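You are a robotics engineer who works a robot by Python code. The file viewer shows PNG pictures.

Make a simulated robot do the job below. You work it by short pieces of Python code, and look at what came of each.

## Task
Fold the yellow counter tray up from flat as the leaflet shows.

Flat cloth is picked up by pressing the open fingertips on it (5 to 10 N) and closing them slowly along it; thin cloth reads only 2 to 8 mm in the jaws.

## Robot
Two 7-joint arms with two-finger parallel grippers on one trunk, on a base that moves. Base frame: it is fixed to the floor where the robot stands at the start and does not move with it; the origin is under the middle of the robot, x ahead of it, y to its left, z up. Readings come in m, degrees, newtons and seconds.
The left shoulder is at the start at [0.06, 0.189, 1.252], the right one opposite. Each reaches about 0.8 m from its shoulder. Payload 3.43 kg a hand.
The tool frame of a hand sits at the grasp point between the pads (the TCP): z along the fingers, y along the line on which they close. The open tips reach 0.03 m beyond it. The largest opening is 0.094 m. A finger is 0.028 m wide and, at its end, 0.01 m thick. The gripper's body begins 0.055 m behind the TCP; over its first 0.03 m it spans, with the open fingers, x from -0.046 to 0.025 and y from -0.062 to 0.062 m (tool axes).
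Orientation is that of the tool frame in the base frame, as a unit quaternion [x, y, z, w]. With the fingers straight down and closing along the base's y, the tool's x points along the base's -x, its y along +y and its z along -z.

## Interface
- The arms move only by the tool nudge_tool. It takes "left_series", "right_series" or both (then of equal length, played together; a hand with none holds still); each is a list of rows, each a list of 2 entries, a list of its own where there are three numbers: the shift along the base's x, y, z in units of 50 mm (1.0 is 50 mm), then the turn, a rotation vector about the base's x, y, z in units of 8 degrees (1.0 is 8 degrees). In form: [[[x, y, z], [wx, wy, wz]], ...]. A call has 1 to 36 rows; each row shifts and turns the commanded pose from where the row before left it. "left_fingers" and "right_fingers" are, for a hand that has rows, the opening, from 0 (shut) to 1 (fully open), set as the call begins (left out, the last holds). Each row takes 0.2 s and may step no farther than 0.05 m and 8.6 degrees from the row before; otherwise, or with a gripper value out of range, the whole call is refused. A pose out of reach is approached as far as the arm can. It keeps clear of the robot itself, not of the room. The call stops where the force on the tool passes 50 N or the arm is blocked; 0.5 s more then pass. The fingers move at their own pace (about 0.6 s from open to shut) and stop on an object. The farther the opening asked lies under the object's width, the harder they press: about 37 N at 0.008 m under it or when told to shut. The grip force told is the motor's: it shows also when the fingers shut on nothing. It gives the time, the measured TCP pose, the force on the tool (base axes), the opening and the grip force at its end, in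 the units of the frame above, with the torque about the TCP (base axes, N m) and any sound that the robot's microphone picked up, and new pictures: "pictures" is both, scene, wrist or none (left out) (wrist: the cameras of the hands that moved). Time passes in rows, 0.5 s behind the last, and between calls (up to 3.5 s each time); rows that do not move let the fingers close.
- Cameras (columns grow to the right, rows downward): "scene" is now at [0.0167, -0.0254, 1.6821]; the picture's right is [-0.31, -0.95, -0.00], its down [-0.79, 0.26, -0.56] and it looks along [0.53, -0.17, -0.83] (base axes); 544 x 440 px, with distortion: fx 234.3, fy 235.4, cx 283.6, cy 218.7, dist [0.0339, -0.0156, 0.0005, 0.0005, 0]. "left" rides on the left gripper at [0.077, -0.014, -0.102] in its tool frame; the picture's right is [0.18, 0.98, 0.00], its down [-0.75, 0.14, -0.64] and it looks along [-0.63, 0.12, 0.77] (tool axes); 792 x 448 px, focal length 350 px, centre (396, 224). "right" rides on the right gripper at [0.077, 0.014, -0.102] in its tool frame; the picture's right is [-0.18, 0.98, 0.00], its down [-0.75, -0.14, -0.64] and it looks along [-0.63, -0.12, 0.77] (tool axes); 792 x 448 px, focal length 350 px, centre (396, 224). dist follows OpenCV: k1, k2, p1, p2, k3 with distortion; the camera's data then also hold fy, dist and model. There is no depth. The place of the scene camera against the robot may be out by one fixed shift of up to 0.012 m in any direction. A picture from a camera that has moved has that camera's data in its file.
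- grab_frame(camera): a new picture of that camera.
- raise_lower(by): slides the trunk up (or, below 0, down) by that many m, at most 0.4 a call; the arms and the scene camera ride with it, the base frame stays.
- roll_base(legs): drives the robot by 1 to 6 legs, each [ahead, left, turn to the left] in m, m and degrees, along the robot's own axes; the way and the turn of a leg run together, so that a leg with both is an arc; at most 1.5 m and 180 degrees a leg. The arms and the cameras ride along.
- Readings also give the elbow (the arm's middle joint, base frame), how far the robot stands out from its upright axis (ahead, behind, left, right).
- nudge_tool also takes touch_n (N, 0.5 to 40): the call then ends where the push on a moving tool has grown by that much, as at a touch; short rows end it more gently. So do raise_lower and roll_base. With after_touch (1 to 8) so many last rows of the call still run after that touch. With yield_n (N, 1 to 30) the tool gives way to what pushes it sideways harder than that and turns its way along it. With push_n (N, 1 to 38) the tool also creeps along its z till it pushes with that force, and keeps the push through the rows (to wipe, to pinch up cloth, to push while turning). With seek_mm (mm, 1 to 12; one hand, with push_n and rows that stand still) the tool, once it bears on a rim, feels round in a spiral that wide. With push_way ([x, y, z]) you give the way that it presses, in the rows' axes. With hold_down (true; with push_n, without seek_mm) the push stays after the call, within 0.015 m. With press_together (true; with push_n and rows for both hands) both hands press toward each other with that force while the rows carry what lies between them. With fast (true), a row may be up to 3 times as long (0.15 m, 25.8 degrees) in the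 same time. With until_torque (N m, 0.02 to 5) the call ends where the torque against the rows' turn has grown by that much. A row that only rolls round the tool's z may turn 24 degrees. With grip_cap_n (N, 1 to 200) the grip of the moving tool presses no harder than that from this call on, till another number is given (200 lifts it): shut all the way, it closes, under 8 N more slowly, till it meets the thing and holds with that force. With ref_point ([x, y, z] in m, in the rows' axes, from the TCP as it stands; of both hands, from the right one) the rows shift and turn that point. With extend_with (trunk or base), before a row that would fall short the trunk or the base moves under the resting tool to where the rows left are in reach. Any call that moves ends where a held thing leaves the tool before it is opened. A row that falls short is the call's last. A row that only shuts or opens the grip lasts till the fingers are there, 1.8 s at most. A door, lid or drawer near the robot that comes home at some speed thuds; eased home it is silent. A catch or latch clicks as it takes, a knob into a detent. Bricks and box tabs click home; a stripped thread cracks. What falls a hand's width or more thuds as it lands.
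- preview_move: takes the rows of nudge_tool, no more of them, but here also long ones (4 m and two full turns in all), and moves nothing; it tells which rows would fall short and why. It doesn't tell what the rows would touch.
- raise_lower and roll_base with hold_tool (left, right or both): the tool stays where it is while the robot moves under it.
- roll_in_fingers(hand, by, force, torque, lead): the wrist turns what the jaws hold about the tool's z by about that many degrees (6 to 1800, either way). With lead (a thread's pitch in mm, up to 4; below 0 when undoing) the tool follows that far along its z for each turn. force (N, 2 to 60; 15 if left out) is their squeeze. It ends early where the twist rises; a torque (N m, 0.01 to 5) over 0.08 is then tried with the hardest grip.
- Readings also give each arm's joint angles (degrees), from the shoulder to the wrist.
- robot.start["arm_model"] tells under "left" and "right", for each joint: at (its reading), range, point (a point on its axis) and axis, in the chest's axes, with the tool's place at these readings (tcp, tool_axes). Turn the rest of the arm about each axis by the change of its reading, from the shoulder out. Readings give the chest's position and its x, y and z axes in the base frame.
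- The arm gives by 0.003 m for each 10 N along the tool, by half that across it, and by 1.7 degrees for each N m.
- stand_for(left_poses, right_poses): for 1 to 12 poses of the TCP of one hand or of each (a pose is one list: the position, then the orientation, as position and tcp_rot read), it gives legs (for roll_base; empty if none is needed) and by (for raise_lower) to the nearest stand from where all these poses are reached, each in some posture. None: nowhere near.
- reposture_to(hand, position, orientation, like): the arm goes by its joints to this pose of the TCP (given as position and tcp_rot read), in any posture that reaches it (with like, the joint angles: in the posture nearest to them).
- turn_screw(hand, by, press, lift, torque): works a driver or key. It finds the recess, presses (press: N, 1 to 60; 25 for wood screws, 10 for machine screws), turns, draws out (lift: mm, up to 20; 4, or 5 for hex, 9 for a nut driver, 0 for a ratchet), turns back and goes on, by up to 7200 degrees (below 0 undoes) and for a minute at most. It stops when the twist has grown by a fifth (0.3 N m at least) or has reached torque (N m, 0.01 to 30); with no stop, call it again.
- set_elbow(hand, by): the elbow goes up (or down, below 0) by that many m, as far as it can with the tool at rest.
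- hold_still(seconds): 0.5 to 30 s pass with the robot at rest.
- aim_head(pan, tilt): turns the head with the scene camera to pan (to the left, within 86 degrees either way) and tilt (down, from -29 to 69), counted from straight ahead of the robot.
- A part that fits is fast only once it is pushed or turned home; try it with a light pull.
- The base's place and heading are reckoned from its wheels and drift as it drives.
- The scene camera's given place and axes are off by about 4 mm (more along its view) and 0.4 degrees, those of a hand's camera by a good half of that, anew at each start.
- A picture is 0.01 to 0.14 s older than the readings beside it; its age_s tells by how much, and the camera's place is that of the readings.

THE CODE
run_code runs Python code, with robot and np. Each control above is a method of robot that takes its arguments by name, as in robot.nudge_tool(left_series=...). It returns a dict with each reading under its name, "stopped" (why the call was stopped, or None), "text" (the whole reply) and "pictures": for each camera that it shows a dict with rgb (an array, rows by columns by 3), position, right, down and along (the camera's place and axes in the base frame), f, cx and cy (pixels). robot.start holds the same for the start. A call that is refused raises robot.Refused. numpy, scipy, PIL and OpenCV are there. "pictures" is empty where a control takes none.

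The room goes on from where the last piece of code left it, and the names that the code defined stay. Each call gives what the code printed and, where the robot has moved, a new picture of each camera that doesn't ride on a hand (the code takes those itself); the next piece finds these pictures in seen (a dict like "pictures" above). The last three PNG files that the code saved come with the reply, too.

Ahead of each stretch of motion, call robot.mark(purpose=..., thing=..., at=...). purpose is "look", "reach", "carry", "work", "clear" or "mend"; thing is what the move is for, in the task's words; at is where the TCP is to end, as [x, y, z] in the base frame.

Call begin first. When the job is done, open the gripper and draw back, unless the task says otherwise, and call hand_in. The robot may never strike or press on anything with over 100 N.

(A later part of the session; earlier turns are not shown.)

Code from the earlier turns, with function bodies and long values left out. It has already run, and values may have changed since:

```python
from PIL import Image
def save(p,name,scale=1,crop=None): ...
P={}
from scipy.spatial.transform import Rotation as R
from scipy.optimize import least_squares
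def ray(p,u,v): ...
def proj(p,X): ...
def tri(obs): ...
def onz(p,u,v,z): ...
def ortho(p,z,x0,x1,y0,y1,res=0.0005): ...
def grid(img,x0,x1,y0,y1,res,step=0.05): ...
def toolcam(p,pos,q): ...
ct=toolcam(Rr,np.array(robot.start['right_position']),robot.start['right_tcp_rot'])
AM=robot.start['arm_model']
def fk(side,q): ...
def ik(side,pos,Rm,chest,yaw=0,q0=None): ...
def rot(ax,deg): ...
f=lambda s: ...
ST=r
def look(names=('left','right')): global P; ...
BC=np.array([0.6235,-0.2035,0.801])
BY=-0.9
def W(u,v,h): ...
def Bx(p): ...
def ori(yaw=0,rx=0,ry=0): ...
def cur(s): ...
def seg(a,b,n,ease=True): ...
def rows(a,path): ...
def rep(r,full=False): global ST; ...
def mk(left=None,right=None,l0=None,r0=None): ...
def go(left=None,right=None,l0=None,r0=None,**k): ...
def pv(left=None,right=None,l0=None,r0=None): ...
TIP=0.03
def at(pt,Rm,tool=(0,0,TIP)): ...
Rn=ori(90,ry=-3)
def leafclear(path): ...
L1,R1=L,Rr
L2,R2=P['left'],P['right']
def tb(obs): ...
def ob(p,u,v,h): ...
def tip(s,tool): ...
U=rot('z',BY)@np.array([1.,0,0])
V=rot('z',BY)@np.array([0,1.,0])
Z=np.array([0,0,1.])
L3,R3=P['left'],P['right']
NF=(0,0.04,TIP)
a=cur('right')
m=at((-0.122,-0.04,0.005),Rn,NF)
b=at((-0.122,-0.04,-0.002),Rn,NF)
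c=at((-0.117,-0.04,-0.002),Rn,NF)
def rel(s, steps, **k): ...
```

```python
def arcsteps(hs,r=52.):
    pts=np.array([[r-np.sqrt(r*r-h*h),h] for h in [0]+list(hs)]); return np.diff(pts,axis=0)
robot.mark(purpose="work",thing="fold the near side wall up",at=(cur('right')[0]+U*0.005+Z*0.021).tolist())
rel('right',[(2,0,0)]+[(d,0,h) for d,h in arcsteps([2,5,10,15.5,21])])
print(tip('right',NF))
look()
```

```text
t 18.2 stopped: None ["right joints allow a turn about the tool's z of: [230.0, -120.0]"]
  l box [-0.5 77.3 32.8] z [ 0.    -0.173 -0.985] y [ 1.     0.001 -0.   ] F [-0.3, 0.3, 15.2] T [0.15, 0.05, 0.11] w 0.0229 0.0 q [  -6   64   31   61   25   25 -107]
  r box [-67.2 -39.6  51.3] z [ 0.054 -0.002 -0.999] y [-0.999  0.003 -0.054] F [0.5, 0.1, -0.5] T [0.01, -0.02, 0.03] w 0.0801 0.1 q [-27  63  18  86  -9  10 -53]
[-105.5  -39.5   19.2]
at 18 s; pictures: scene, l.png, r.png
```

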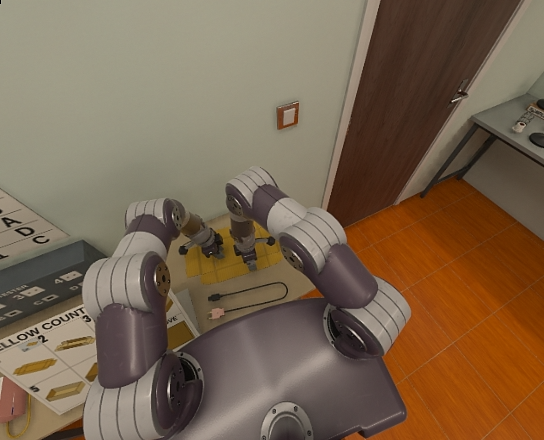

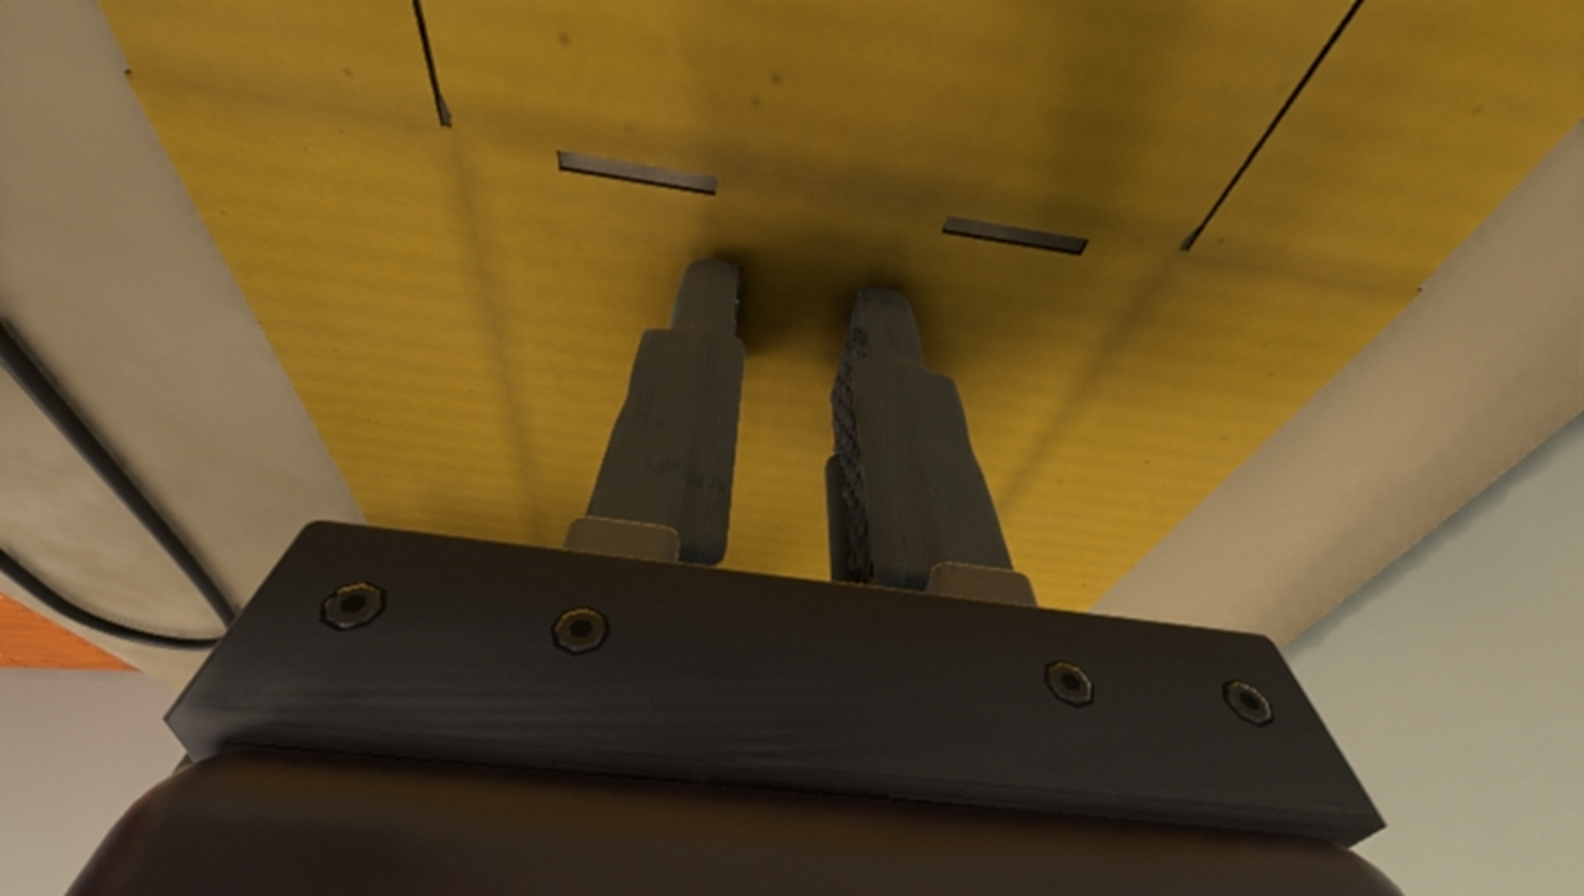

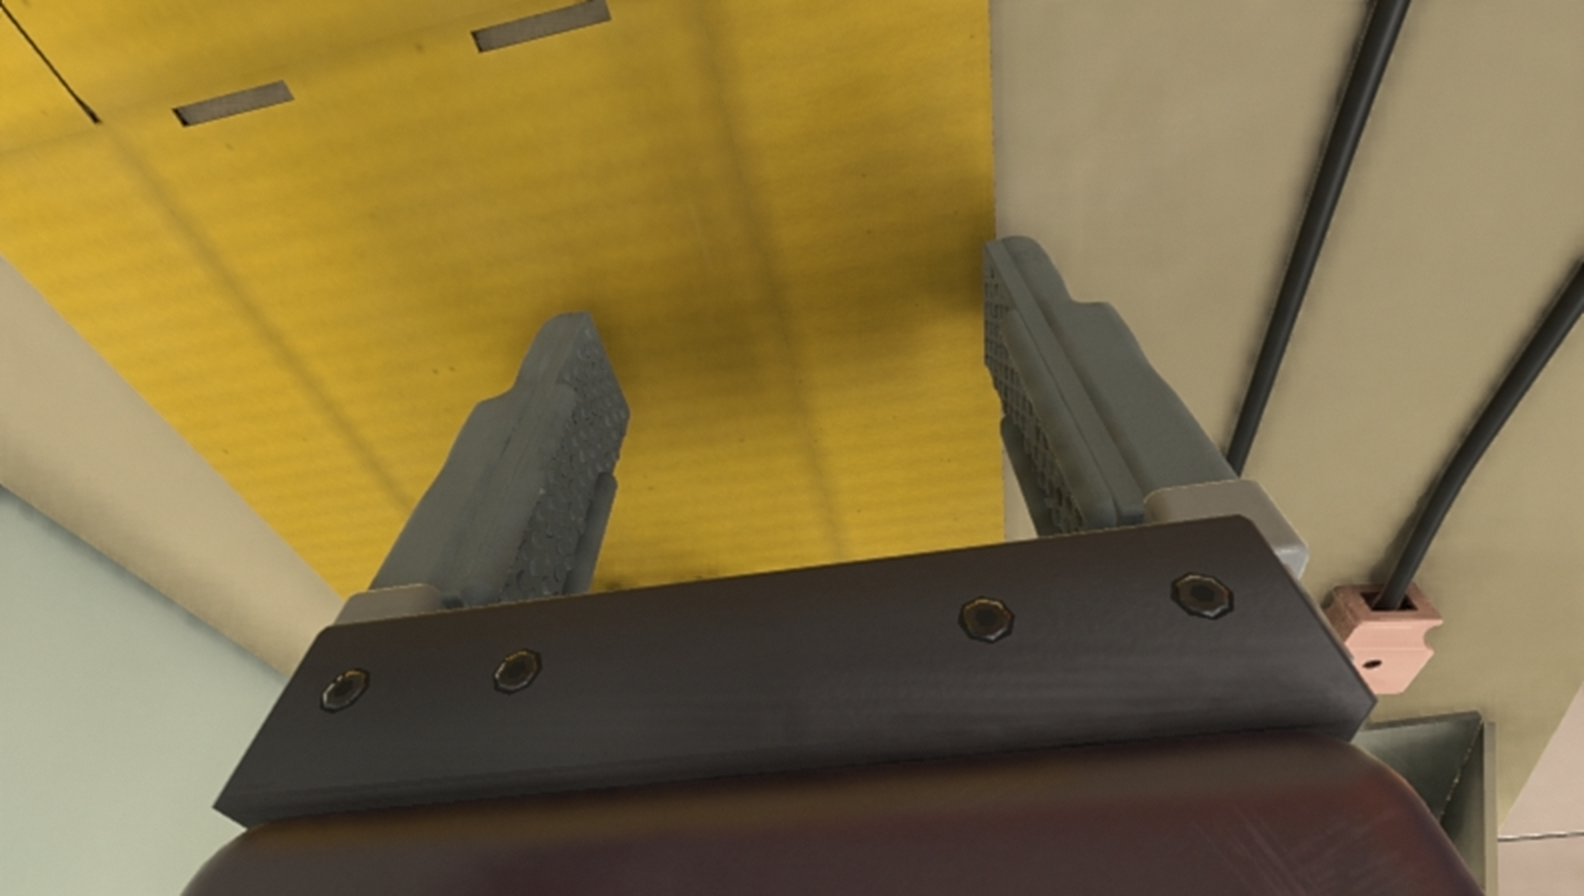

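```python
L4,R4=P['left'],P['right']
print('before',ob(L3,638,169,0),ob(L3,1014,241,0),ob(R3,552,33,0),ob(R3,234,100,0))
print('after ',ob(L4,637,172,0),ob(L4,1015,236,0),ob(R4,541,25,0),ob(R4,233,104,0))
def fitbox(obs,model,apply=True):
    global BC,BY
    A=np.array(model,float)/1000; Bp=np.array([W(o[0]/1000,o[1]/1000,0)[:2] for o in obs])
    f=lambda x:((A@rot('z',x[2])[:2,:2].T+x[:2])-Bp).ravel()
    s=least_squares(f,[BC[0],BC[1],BY]); print('box',s.x,'res',(s.fun*1000).round(1))
    if apply: BC=np.array([s.x[0],s.x[1],BC[2]]); BY=s.x[2]
SL=[(-35.7,101.7),(35.7,101.7),(-35.7,-101.7),(35.7,-101.7)]
fitbox([ob(L3,638,169,0),ob(L3,1014,241,0),ob(R3,552,33,0),ob(R3,234,100,0)],SL,False)
fitbox([ob(L4,637,172,0),ob(L4,1015,236,0),ob(R4,541,25,0),ob(R4,233,104,0)],SL,False)
print(ob(L4,127,72,0.002),ob(L4,1420,291,0.002),ob(R4,989,0,0.002),ob(R4,1004,538,0.002))
```

```text
before [-36.2 102.8   0. ] [ 36.2 102.9   0. ] [ -33.7 -101.3    0. ] [  36.7 -101.3    0. ]
after  [-35.9 103.3   0. ] [ 36.2 104.8   0. ] [ -28.8 -101.6    0. ] [ 41.2 -99.8   0. ]
box [ 0.6243 -0.2027 -0.5207] res [ 0.6 -0.6 -0.4 -0.2 -0.6  0.1  0.4  0.6]
box [ 0.6267 -0.2019  0.7532] res [ 0.4 -1.  -0.3 -0.4 -0.8  0.6  0.6  0.8]
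[-118.5  105.1    2. ] [118.4 110.5   2. ] [-111.3  -90.9    2. ] [-114.5   51.9    2. ]
at 18 s; pictures: none, as the robot has not moved
```

```python
fitbox([ob(L4,637,172,0),ob(L4,1015,236,0),ob(R4,541,25,0),ob(R4,233,104,0)],SL,True)
Lh=ori(-90,rx=-22); Rn=ori(90,ry=-4)
a=cur('left'); l1=(a[0]+Z*0.008,a[1]); l2=at((0.003,0.048,0.004),Lh,(0.014,0,TIP))
lp=[l1]+seg(l1,l2,4)
rp=seg(cur('right'),at((-0.120,-0.04,0.004),Rn,NF),5)
pv(lp,rp); leafclear(lp[-1:])
```

```text
box [ 0.6267 -0.2019  0.7532] res [ 0.4 -1.  -0.3 -0.4 -0.8  0.6  0.6  0.8]
every row is in reach
leaflet clearance [(0.145, 0.0)]
at 18 s; pictures: scene
```

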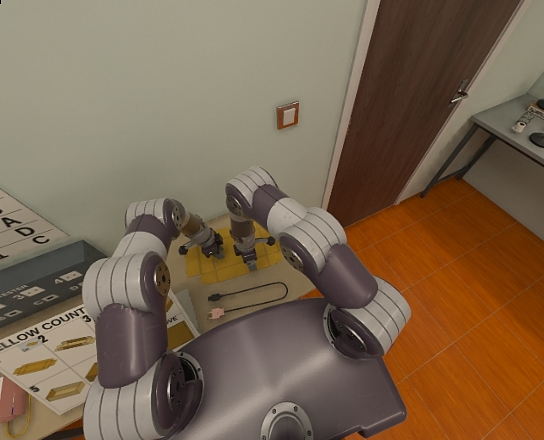

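```python
a=cur('left'); l1=(a[0]+Z*0.010,a[1]); l2=at((0.002,0.045,0.007),Lh,(0.014,0,TIP))
lp=[l1]+seg(l1,l2,4)
robot.mark(purpose="mend",thing="hold the tray's floor down",at=l2[0].tolist())
go(lp,rp,left_fingers=0.55)
robot.mark(purpose="work",thing="hold the tray's floor down",at=(l2[0]-Z*0.007).tolist())
go(left=[cur('left')]*7,push_n=26,push_way=[0,0,-1],hold_down=True)
print(tip('left',(0.014,0,TIP)),tip('right',NF))
t=tip('right',NF)
robot.mark(purpose="reach",thing="near side wall's edge",at=at((-0.116,-0.04,-0.001),Rn,NF)[0].tolist())
rel('right',[(-119.5-t[0],0,(-1.5-t[2])*0.7),(0,0,(-1.5-t[2])*0.3),(4,0,0),(4,0,0),(0,0,0),(0,0,0)])
print(tip('right',NF))
look()
```

```text
t 20.3 stopped: None ["left joints allow a turn about the tool's z of: [50.0, -310.0]", "right joints allow a turn about the tool's z of: [230.0, -130.0]"]
  l box [-0.9 44.3 35.1] z [-0.001 -0.374 -0.928] y [ 1.     0.001 -0.001] F [1.4, 1.3, 3.0] T [0.03, -0.03, -0.03] w 0.0522 0.1 q [  -5   64   37   54   47   31 -126]
  r box [-81.7 -38.3  35.8] z [ 0.066 -0.002 -0.998] y [-0.998  0.    -0.066] F [0.1, 0.0, -0.6] T [0.03, 0.04, -0.03] w 0.0801 0.0 q [-27  63  21  85 -16   7 -47]
t 22.0 stopped: None ["left joints allow a turn about the tool's z of: [50.0, -310.0]"]
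  l box [-0.9 44.3 34.6] z [ 0.001 -0.375 -0.927] y [1.    0.001 0.   ] F [-3.8, 0.7, 23.9] T [0.06, 0.05, -0.01] w 0.0522 0.5 q [  -5   65   36   54   46   31 -125]
  r box [-83.4 -39.   35.6] z [ 0.068 -0.003 -0.998] y [-0.998  0.002 -0.068] F [1.3, -0.4, -0.1] T [-0.01, -0.02, -0.02] w 0.0801 0.0 q [-27  64  21  85 -16   7 -48]
[-0.9 46.   1.5] [-121.3  -39.1    3. ]
t 23.3 stopped: None ["right joints allow a turn about the tool's z of: [230.0, -120.0]"]
  l box [-0.7 44.4 34.6] z [ 0.001 -0.375 -0.927] y [1.    0.001 0.   ] F [-2.1, 0.6, 24.6] T [0.04, 0.08, 0.03] w 0.0522 0.0 q [  -5   65   36   54   46   31 -125]
  r box [-77.  -40.9  31.8] z [ 0.058 -0.005 -0.998] y [-0.998  0.002 -0.058] F [-7.3, 1.2, 0.7] T [0.06, 0.31, -0.01] w 0.0812 2.9 q [-27  66  18  84 -11   8 -53]
[-115.2  -41.    -0.5]
at 23 s; pictures: scene, l.png, r.png
```

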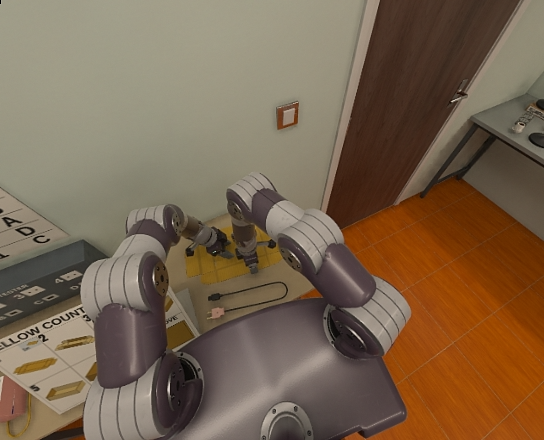

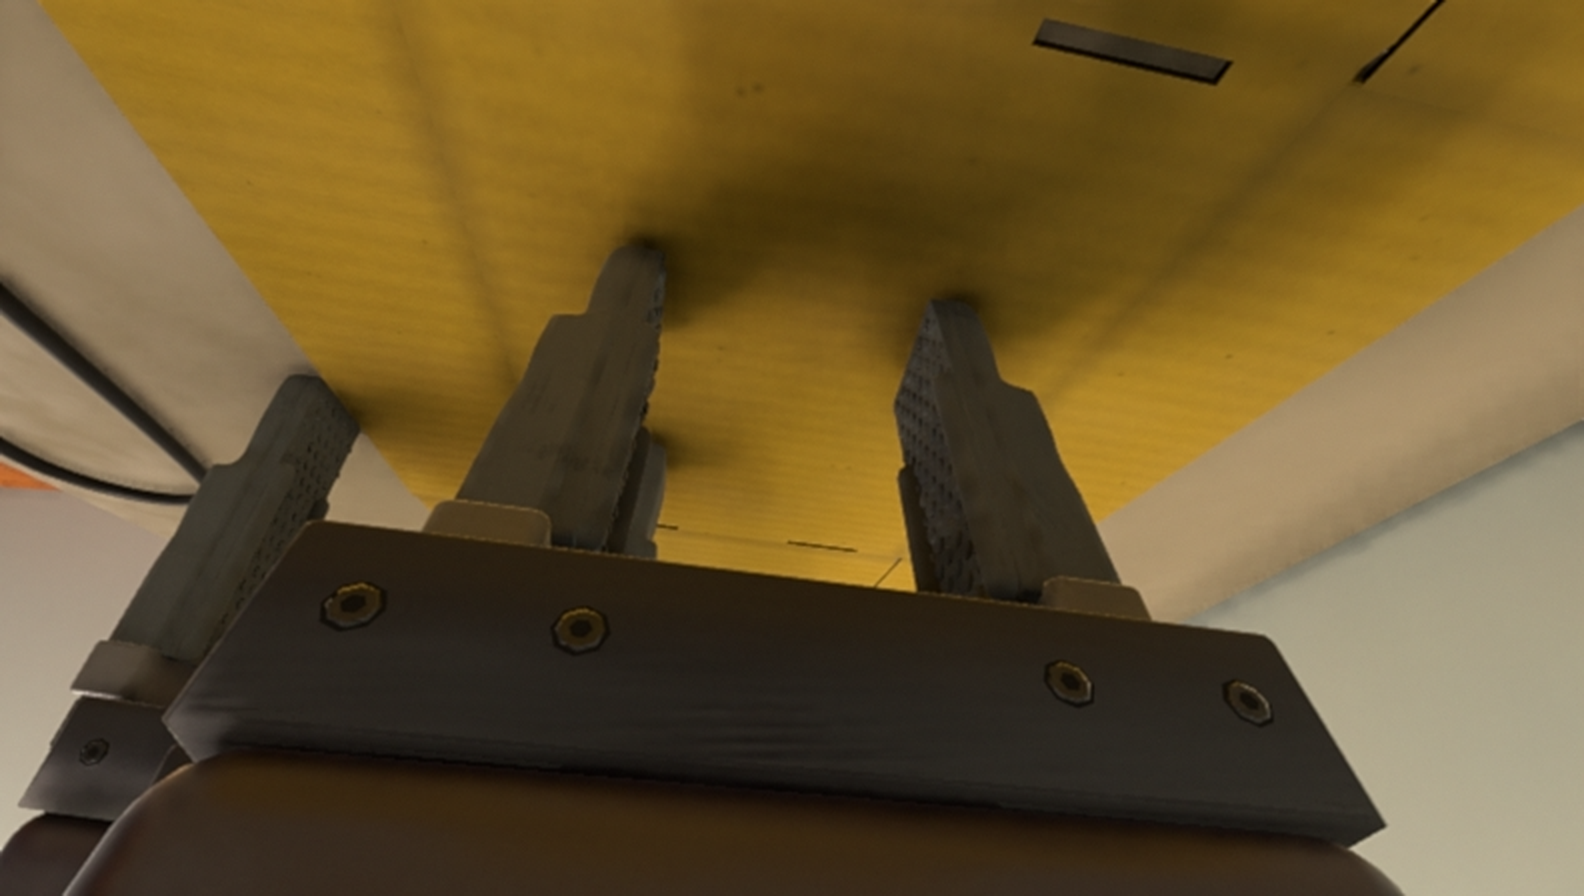

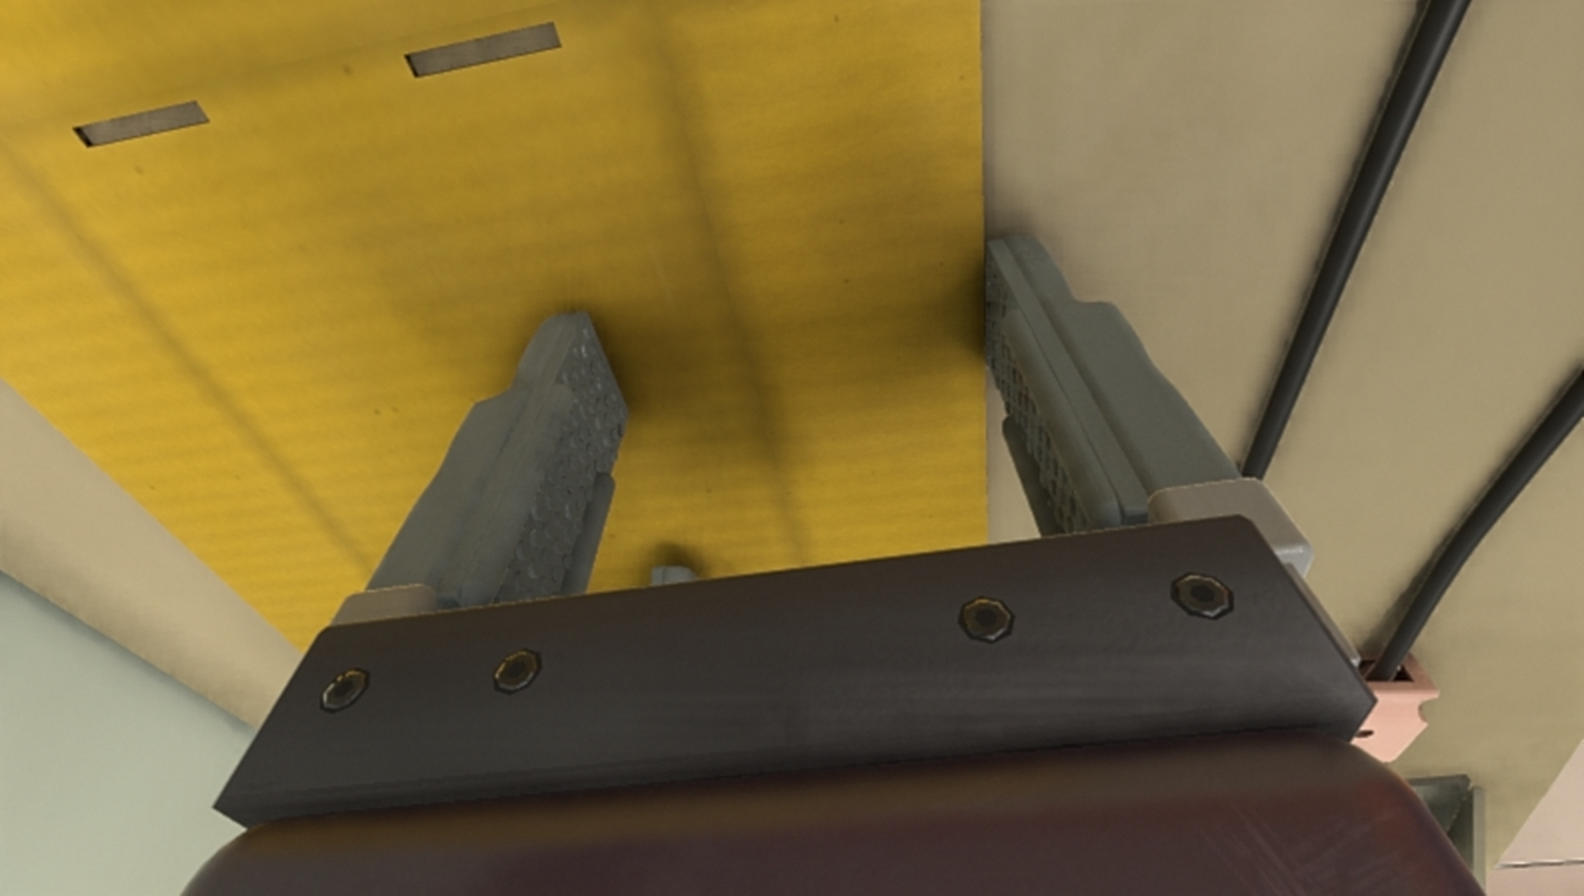

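```python
L5,R5=P['left'],P['right']
robot.mark(purpose="work",thing="fold the near side wall up",at=(cur('right')[0]+Z*0.007).tolist())
rel('right',[(d,0,h) for d,h in arcsteps([3,7])])
print(tip('right',NF))
look()
def pair(ps,crop,s,name='a.png'):
    ims=[np.array(Image.fromarray(p['rgb']).crop(crop).resize(((crop[2]-crop[0])*s,(crop[3]-crop[1])*s),Image.BICUBIC)) for p in ps]
    Image.fromarray(np.hstack(ims)).save(name)
pair([L5,P['left']],(100,140,220,260),6)
```

```text
t 24.7 stopped: None ["right joints allow a turn about the tool's z of: [230.0, -120.0]"]
  l box [-0.1 43.3 33.9] z [ 0.002 -0.374 -0.928] y [1.    0.004 0.001] F [-3.1, 0.2, 26.3] T [0.06, 0.08, 0.09] w 0.0522 0.1 q [  -5   65   36   54   46   31 -125]
  r box [-72.2 -39.8  39. ] z [ 0.068 -0.001 -0.998] y [-0.998  0.002 -0.068] F [-0.5, 0.7, -0.7] T [-0.02, 0.0, -0.01] w 0.08 0.1 q [-26  65  19  85 -12   8 -52]
[-110.1  -39.7    6.4]
at 25 s; pictures: scene, l.png, r.png, a.png
```

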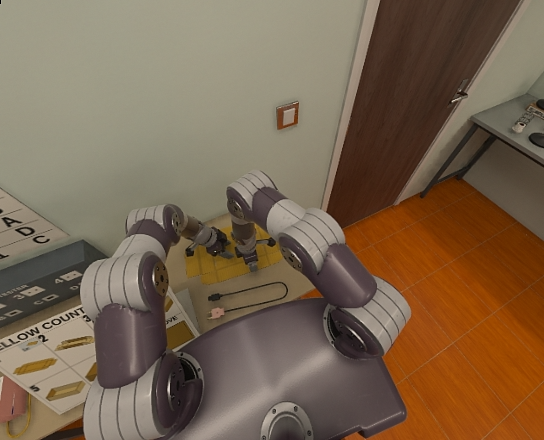

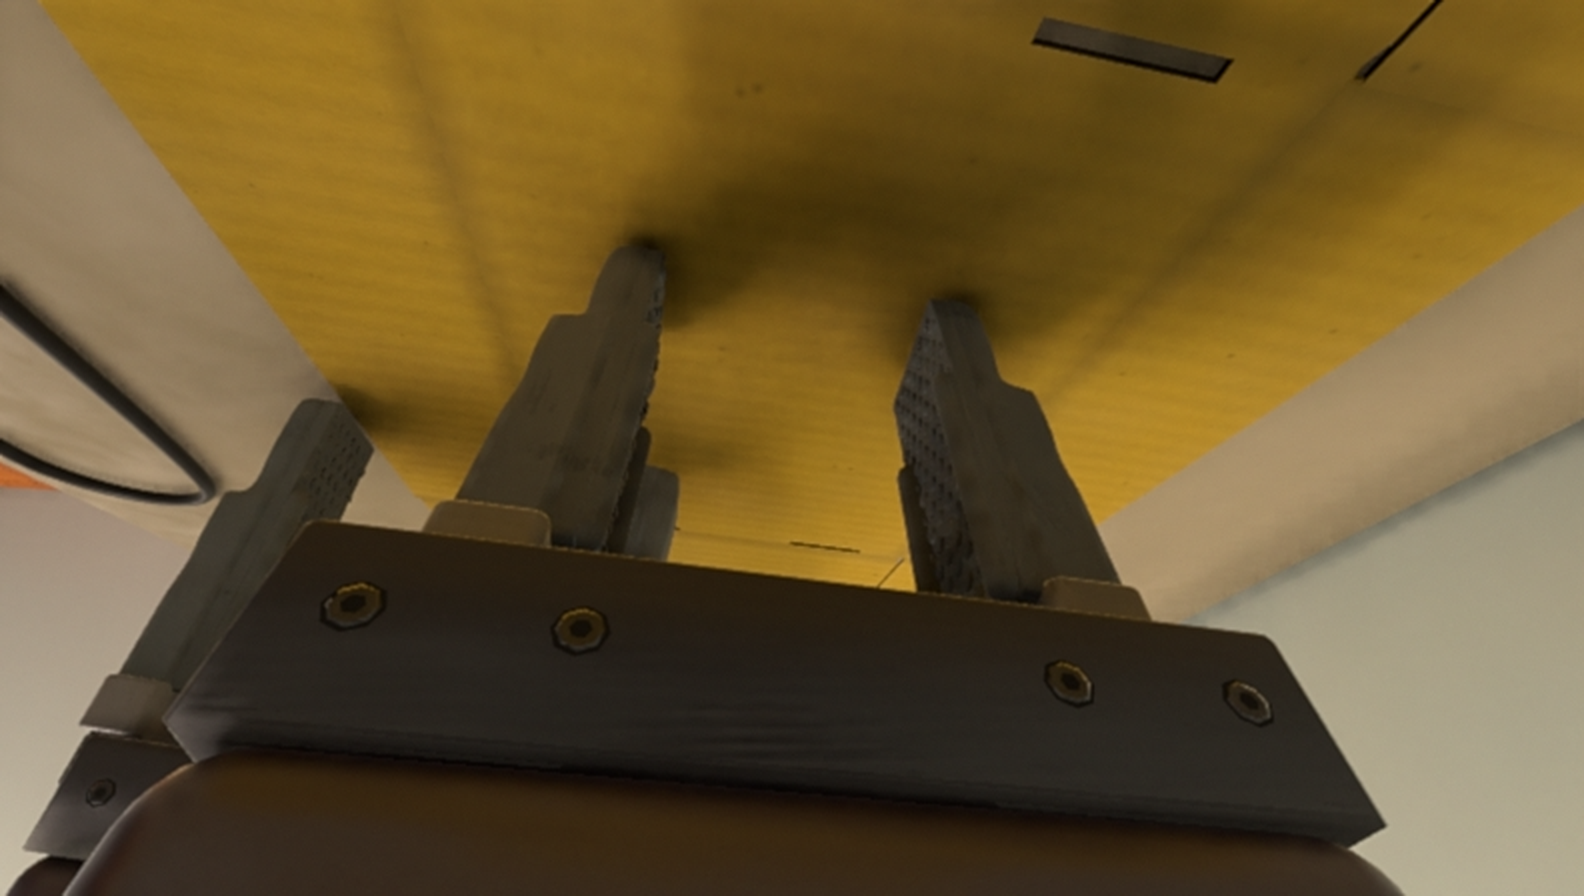

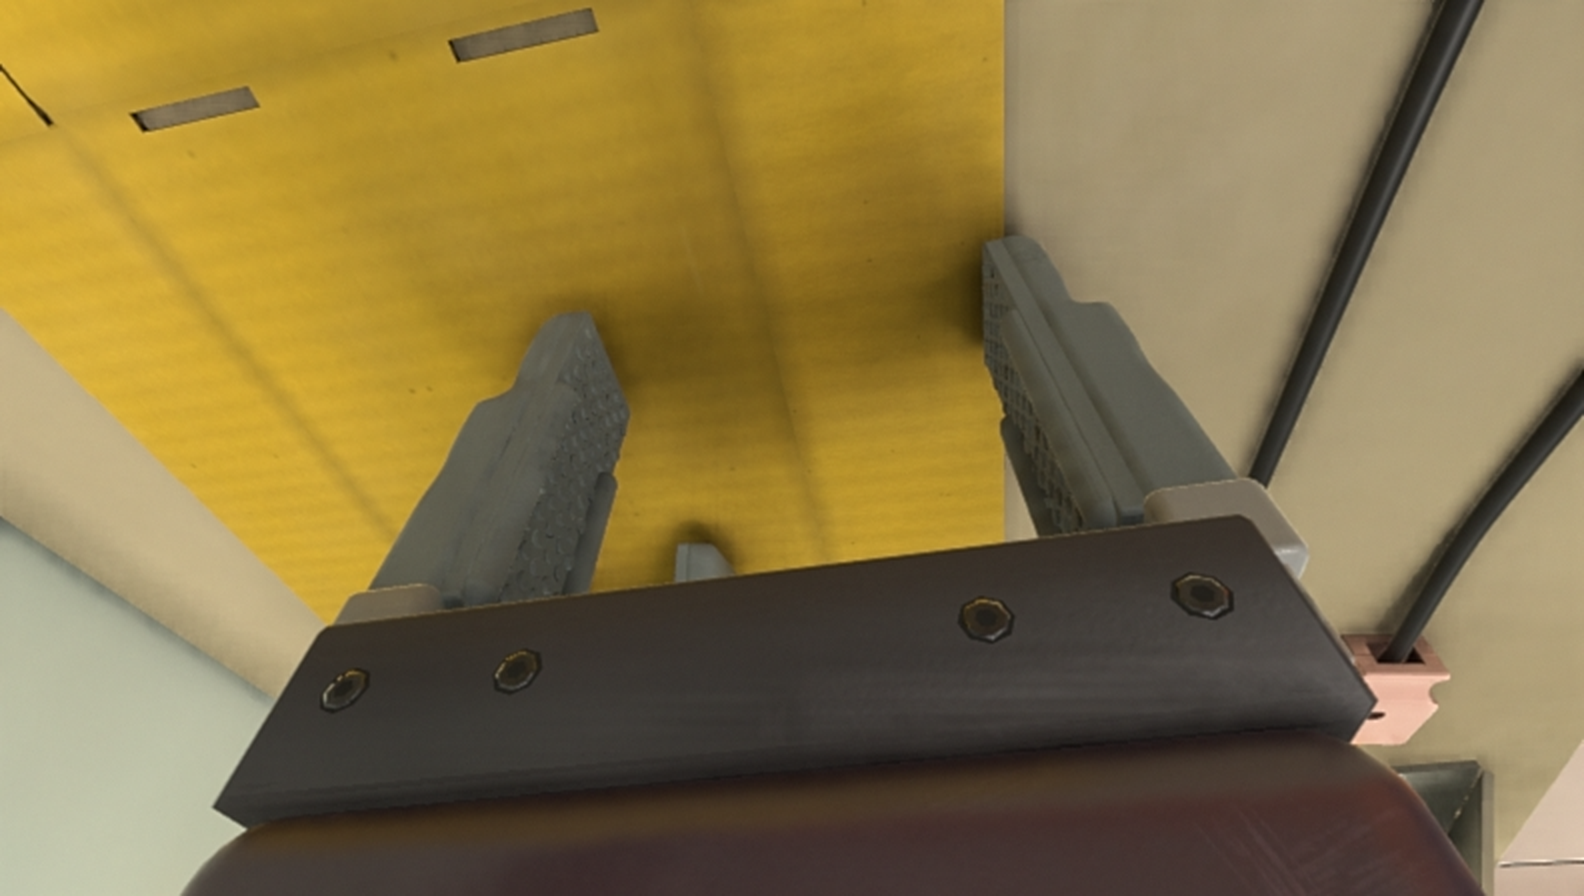

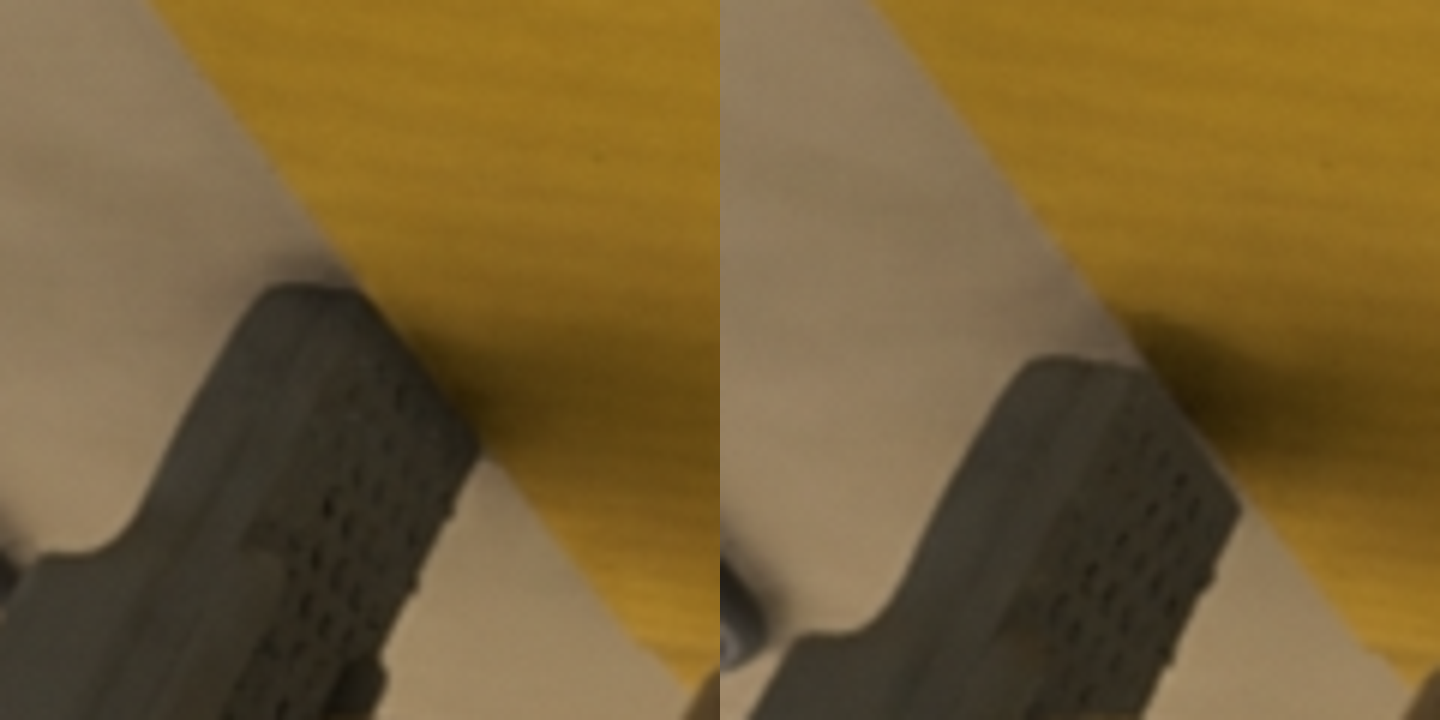

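```python
R0=robot.start and ct and None
pts=[onz(R1,u/2,v/2,0.7995) for u,v in [(922,0),(960,180),(975,255),(1020,430),(1037,520)]]
print(np.array(pts))
pts=np.array([onz(L1,u/2,v/2,0.7995) for u,v in [(295,0),(378,230),(404,290)]]);print(pts)
print('cable',tb([(R2,1280,0),(R2,1280,0)]) if 0 else [onz(R5,u/2,v/2,0.803).round(4) for u,v in [(1445,0),(1330,260),(1253,470)]],[onz(L5,u/2,v/2,0.803).round(4) for u,v in [(5,297),(190,465)]])
def inplane(s,path,ws):
    ch=np.array(ST['chest position']); sh=ch+np.array(AM[s]['point'][1]); o=[]
    for (p,Rm),w in zip(path,ws):
        d=p-sh; n=np.cross(Z,d); n/=np.linalg.norm(n); z=Rm[:,2]; z2=z-n*(z@n)*w; z2/=np.linalg.norm(z2)
        o.append((p,R.from_rotvec(np.cross(z,z2)).as_matrix()@Rm))
    return o
BC_old=BC.copy(); BC=np.array([0.592,-0.355,0.801])
NF=(0,0.047,TIP); FF=(0,-0.047,TIP)
Rn=ori(90,ry=-20); Rf=ori(90,ry=14)
ch=np.array(ST['chest position'])
for nm,ps in [('near',at((-0.120,-0.104,-0.016),Rn,NF)),('far',at((0.121,-0.07,-0.014),Rf,FF))]:
    print(nm,ps[0],ik('right',*ps,ch,q0=[0,65,19,85,0,8,-85])[:2])
a=cur('right'); h1=at((-0.121,-0.104,0.012),Rn,NF)
rp=inplane('right',seg(a,h1,9),[0.5,1,1,1,1,1,0.7,0.3,0])
pv(right=rp)
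BC_new=BC.copy(); BC=BC_old.copy()
print(ik('left',cur('left')[0]+BC_new-BC_old,cur('left')[1],ch,q0=ST['left_joint angles'])[:2])
```

```text
[[ 0.4168 -0.4449  0.7995]
 [ 0.5071 -0.4298  0.7995]
 [ 0.5539 -0.4224  0.7995]
 [ 0.6962 -0.3931  0.7995]
 [ 0.7937 -0.3777  0.7995]]
[[ 0.5615 -0.4201  0.7995]
 [ 0.6858 -0.4005  0.7995]
 [ 0.727  -0.391   0.7995]]
cable [array([ 0.4422, -0.2868,  0.803 ]), array([ 0.4461, -0.2446,  0.803 ]), array([ 0.4475, -0.1902,  0.803 ])] [array([ 0.4431, -0.2089,  0.803 ]), array([ 0.4341, -0.3036,  0.803 ])]
near [ 0.5073 -0.4601  0.8293] (array([  9.8011,  57.5555,  36.4913, 100.8142,  -6.3651, -34.6412, -94.6816]), np.float64(0.003019177146345631))
far [ 0.6756 -0.4239  0.8275] (array([  0.5826,  98.1361, -12.3157,  52.3666,  -0.361 ,  53.    , -91.1041]), np.float64(9.608093364890141))
every row is in reach
(array([ -25.8255,   67.2371,   32.9928,   53.3902,   51.8387,   25.0537, -110.4732]), np.float64(0.001483707884496152))
at 25 s; pictures: scene
```

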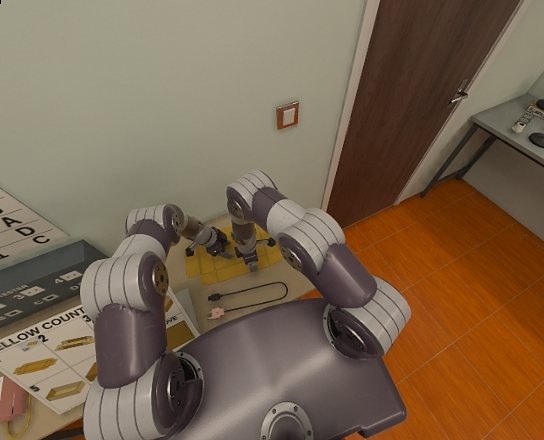

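```python
robot.mark(purpose="reach",thing="near side wall at the table's edge",at=h1[0].tolist())
go(right=rp,right_fingers=1.0)
a=cur('left'); b=(a[0]+BC_new-BC_old,a[1])
robot.mark(purpose="carry",thing="slide the blank over the table's edge",at=b[0].tolist())
go(left=[a]*3+seg(a,b,14),push_n=6,push_way=[0,0,-1],hold_down=True)
BC=BC_new.copy()
look()
```

```text
t 27.4 stopped: None ["right joints allow a turn about the tool's z of: [260.0, -90.0]"]
  l box [-0.1 43.2 33.9] z [ 0.001 -0.372 -0.928] y [ 1.     0.005 -0.001] F [-0.8, 2.4, 24.6] T [0.13, 0.11, 0.07] w 0.0522 0.0 q [  -5   65   36   54   46   31 -125]
  r box [-122.9 -257.2   57.6] z [ 0.339  0.002 -0.941] y [-0.941 -0.002 -0.339] F [0.3, 0.7, 0.6] T [0.0, 0.01, -0.01] w 0.0939 0.1 q [ 10  36  62  87  -9 -25 -92]
t 31.1 stopped: None ["left joints allow a turn about the tool's z of: [80.0, -290.0]"]
  l box [ -38.  -109.1   34.3] z [ 0.001 -0.369 -0.929] y [ 1.     0.003 -0.   ] F [-1.2, 1.2, 4.7] T [0.08, -0.15, 0.06] w 0.0522 0.1 q [ -26   66   35   53   52   25 -111]
  r box [-122.5 -257.    55.5] z [ 0.337  0.004 -0.941] y [-0.941 -0.001 -0.337] F [0.2, 0.6, 0.2] T [-0.02, -0.02, 0.02] w 0.0939 0.1 q [ 10  36  62  87  -9 -26 -92]
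at 31 s; pictures: scene, l.png, r.png
```

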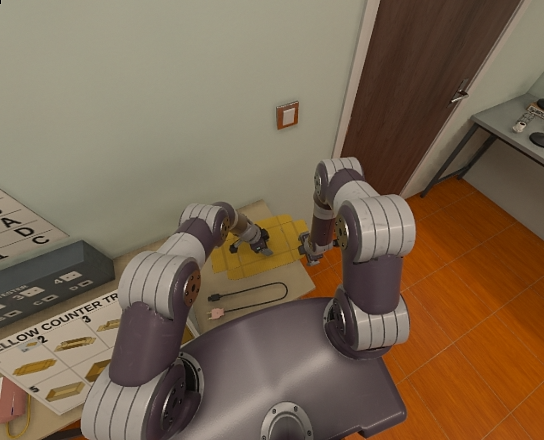

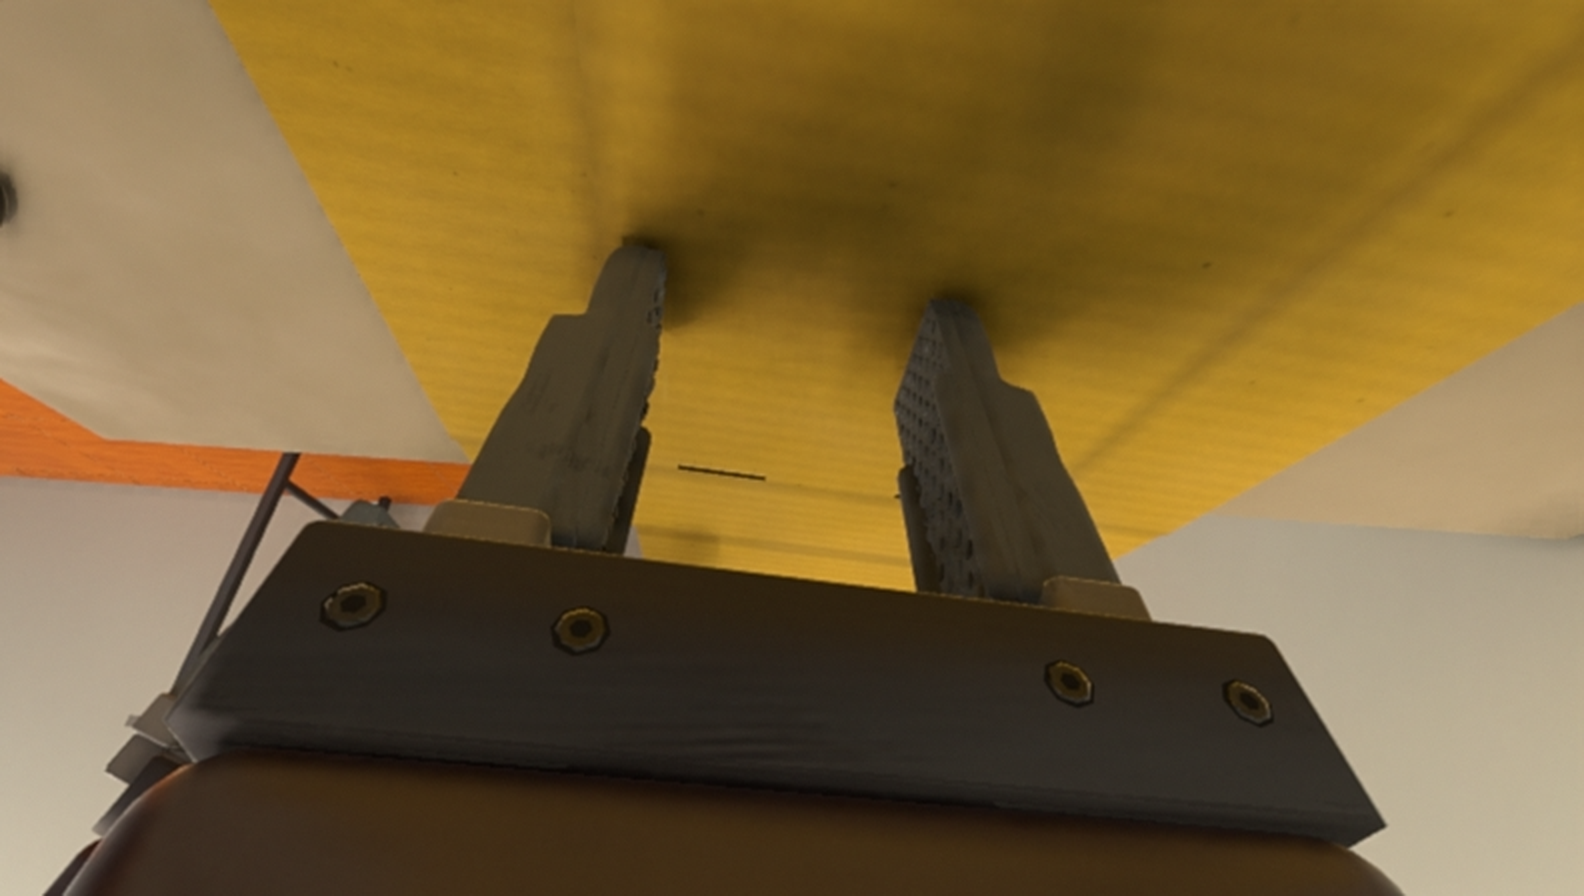

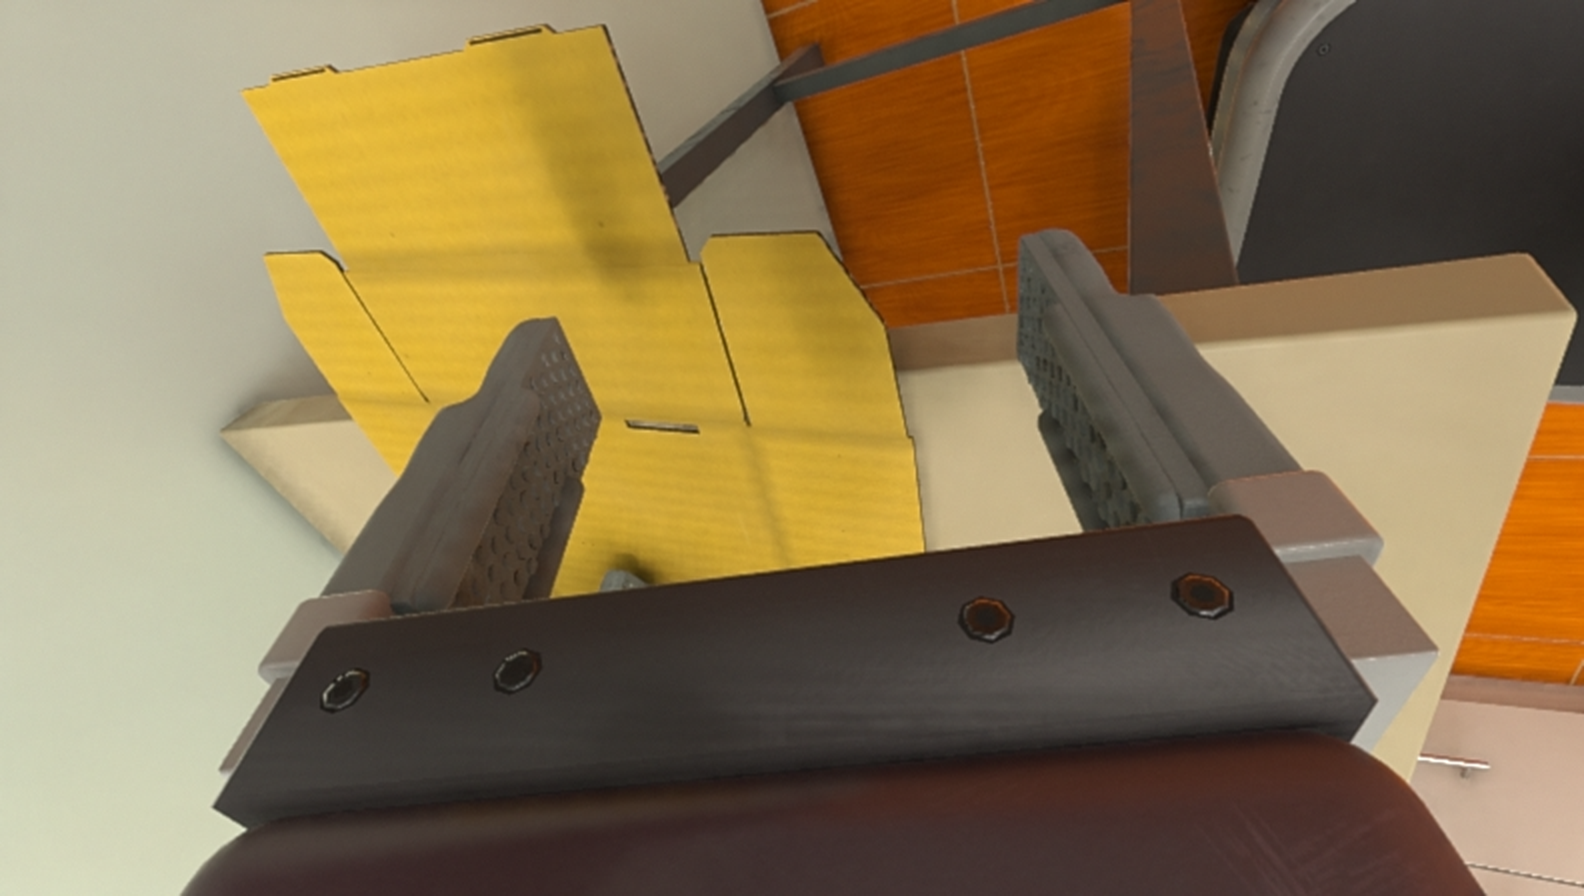

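```python
L6,R6=P['left'],P['right']
o=[ob(R6,748,425,0),ob(R6,428,402,0),ob(R6,662,427,0),ob(R6,912,437,0.001),ob(L6,721,472,0)]
print(o)
fitbox(o,[(-66.5,-103.5),(66.5,-103.5),(-35.7,-101.7),(-118,-104.5),(-35.7,-101.7)])
print('L edges',ob(L6,210,0,0.001),ob(L6,462,452,0.001),ob(L6,1583,300,0.001),ob(L6,1210,515,0.001))
print('table edge',ob(R6,900,372,-0.0015),ob(R6,1200,345,-0.0015),ob(R6,345,420,-0.0015))
print('holder',tip('left',(0.014,0,TIP)))
print('flap corners',ob(R6,604,27,0),ob(R6,243,92,0),ob(R6,700,262,0),ob(R6,343,270,0))
for z in (0.1,0.2,0.3): print('base',onz(R6,1212/2,125/2,z),onz(R6,1225/2,45/2,z))
```

```text
[array([-39.9, -52.3,   0. ]), array([ 96.7, -50.6,   0. ]), array([ -7.4, -48.3,   0. ]), array([-91.7, -53.8,   1. ]), array([-11.7, -51.6,   0. ])]
box [ 0.6172 -0.3026  1.4403] res [ 0.5  0.1 -3.1 -0.  -1.2 -1.7  0.8  0.   3.   1.6]
L edges [-122.1   29.8    1. ] [-121.5 -111.8    1. ] [117.2  22.1   1. ] [119.1 -84.8   1. ]
table edge [-116.8 -124.8   -1.5] [-184.9 -135.1   -1.5] [131.1 -88.4  -1.5]
holder [-27.3  -6.3   1.3]
flap corners [ -61.2 -213.4    0. ] [  62.1 -213.6    0. ] [ -67.4 -158.6    0. ] [  68.8 -159.     0. ]
base [ 0.3523 -0.2555  0.1   ] [ 0.3552 -0.3292  0.1   ]
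base [ 0.3652 -0.2889  0.2   ] [ 0.3677 -0.3539  0.2   ]
base [ 0.378  -0.3222  0.3   ] [ 0.3802 -0.3786  0.3   ]
at 31 s; pictures: none, as the robot has not moved
```

```python
Lh=ori(-90)
a=cur('left'); l1=(a[0]+Z*0.010+V*0.004,a[1]); l2=at((0.004,0.066,0.006),Lh)
lp=[l1]+seg(l1,l2,6)
leafclear(lp[-1:])
robot.mark(purpose="reach",thing="the tray's floor",at=l2[0].tolist())
go(lp,left_fingers=0.42)
a=cur('left'); b=(a[0]+np.array([-0.026,-0.046,0]),a[1])
robot.mark(purpose="carry",thing="slide the blank over the table's edge",at=(b[0]-Z*0.005).tolist())
go(left=[a]*4+seg(a,b,6),push_n=6,push_way=[0,0,-1],hold_down=True)
print(tip('left',(0,0,TIP)))
look()
```

```text
leaflet clearance [(0.223, 0.0)]
t 32.9 stopped: None ["left joints allow a turn about the tool's z of: [100.0, -230.0]"]
  l box [ 5.1 65.7 35.1] z [-0.002 -0.007 -1.   ] y [ 1.    -0.003 -0.001] F [0.2, 0.6, 0.4] T [0.03, 0.02, -0.01] w 0.0391 0.1 q [-24  72  19  59   1  29 -65]
  r box [-113.3 -155.1   55.4] z [ 0.337 -0.    -0.941] y [-0.941  0.011 -0.337] F [0.1, 0.4, 0.0] T [0.0, -0.01, -0.03] w 0.0939 0.1 q [ 10  36  63  87  -9 -26 -92]
t 35.3 stopped: None ["left joints allow a turn about the tool's z of: [110.0, -230.0]"]
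  l box [-23.5  19.9  31. ] z [ 0.  0. -1.] y [ 1.    -0.005  0.   ] F [1.0, 3.3, 8.3] T [0.17, -0.08, 0.03] w 0.0391 0.0 q [-31  73  19  59   0  29 -58]
  r box [-113.5 -155.1   55.5] z [ 0.337 -0.    -0.941] y [-0.941  0.011 -0.337] F [-0.2, -0.2, 0.4] T [0.04, 0.0, -0.01] w 0.0939 0.0 q [ 10  36  62  87  -9 -26 -92]
[-23.5  19.9   1. ]
at 35 s; pictures: scene, l.png, r.png
```

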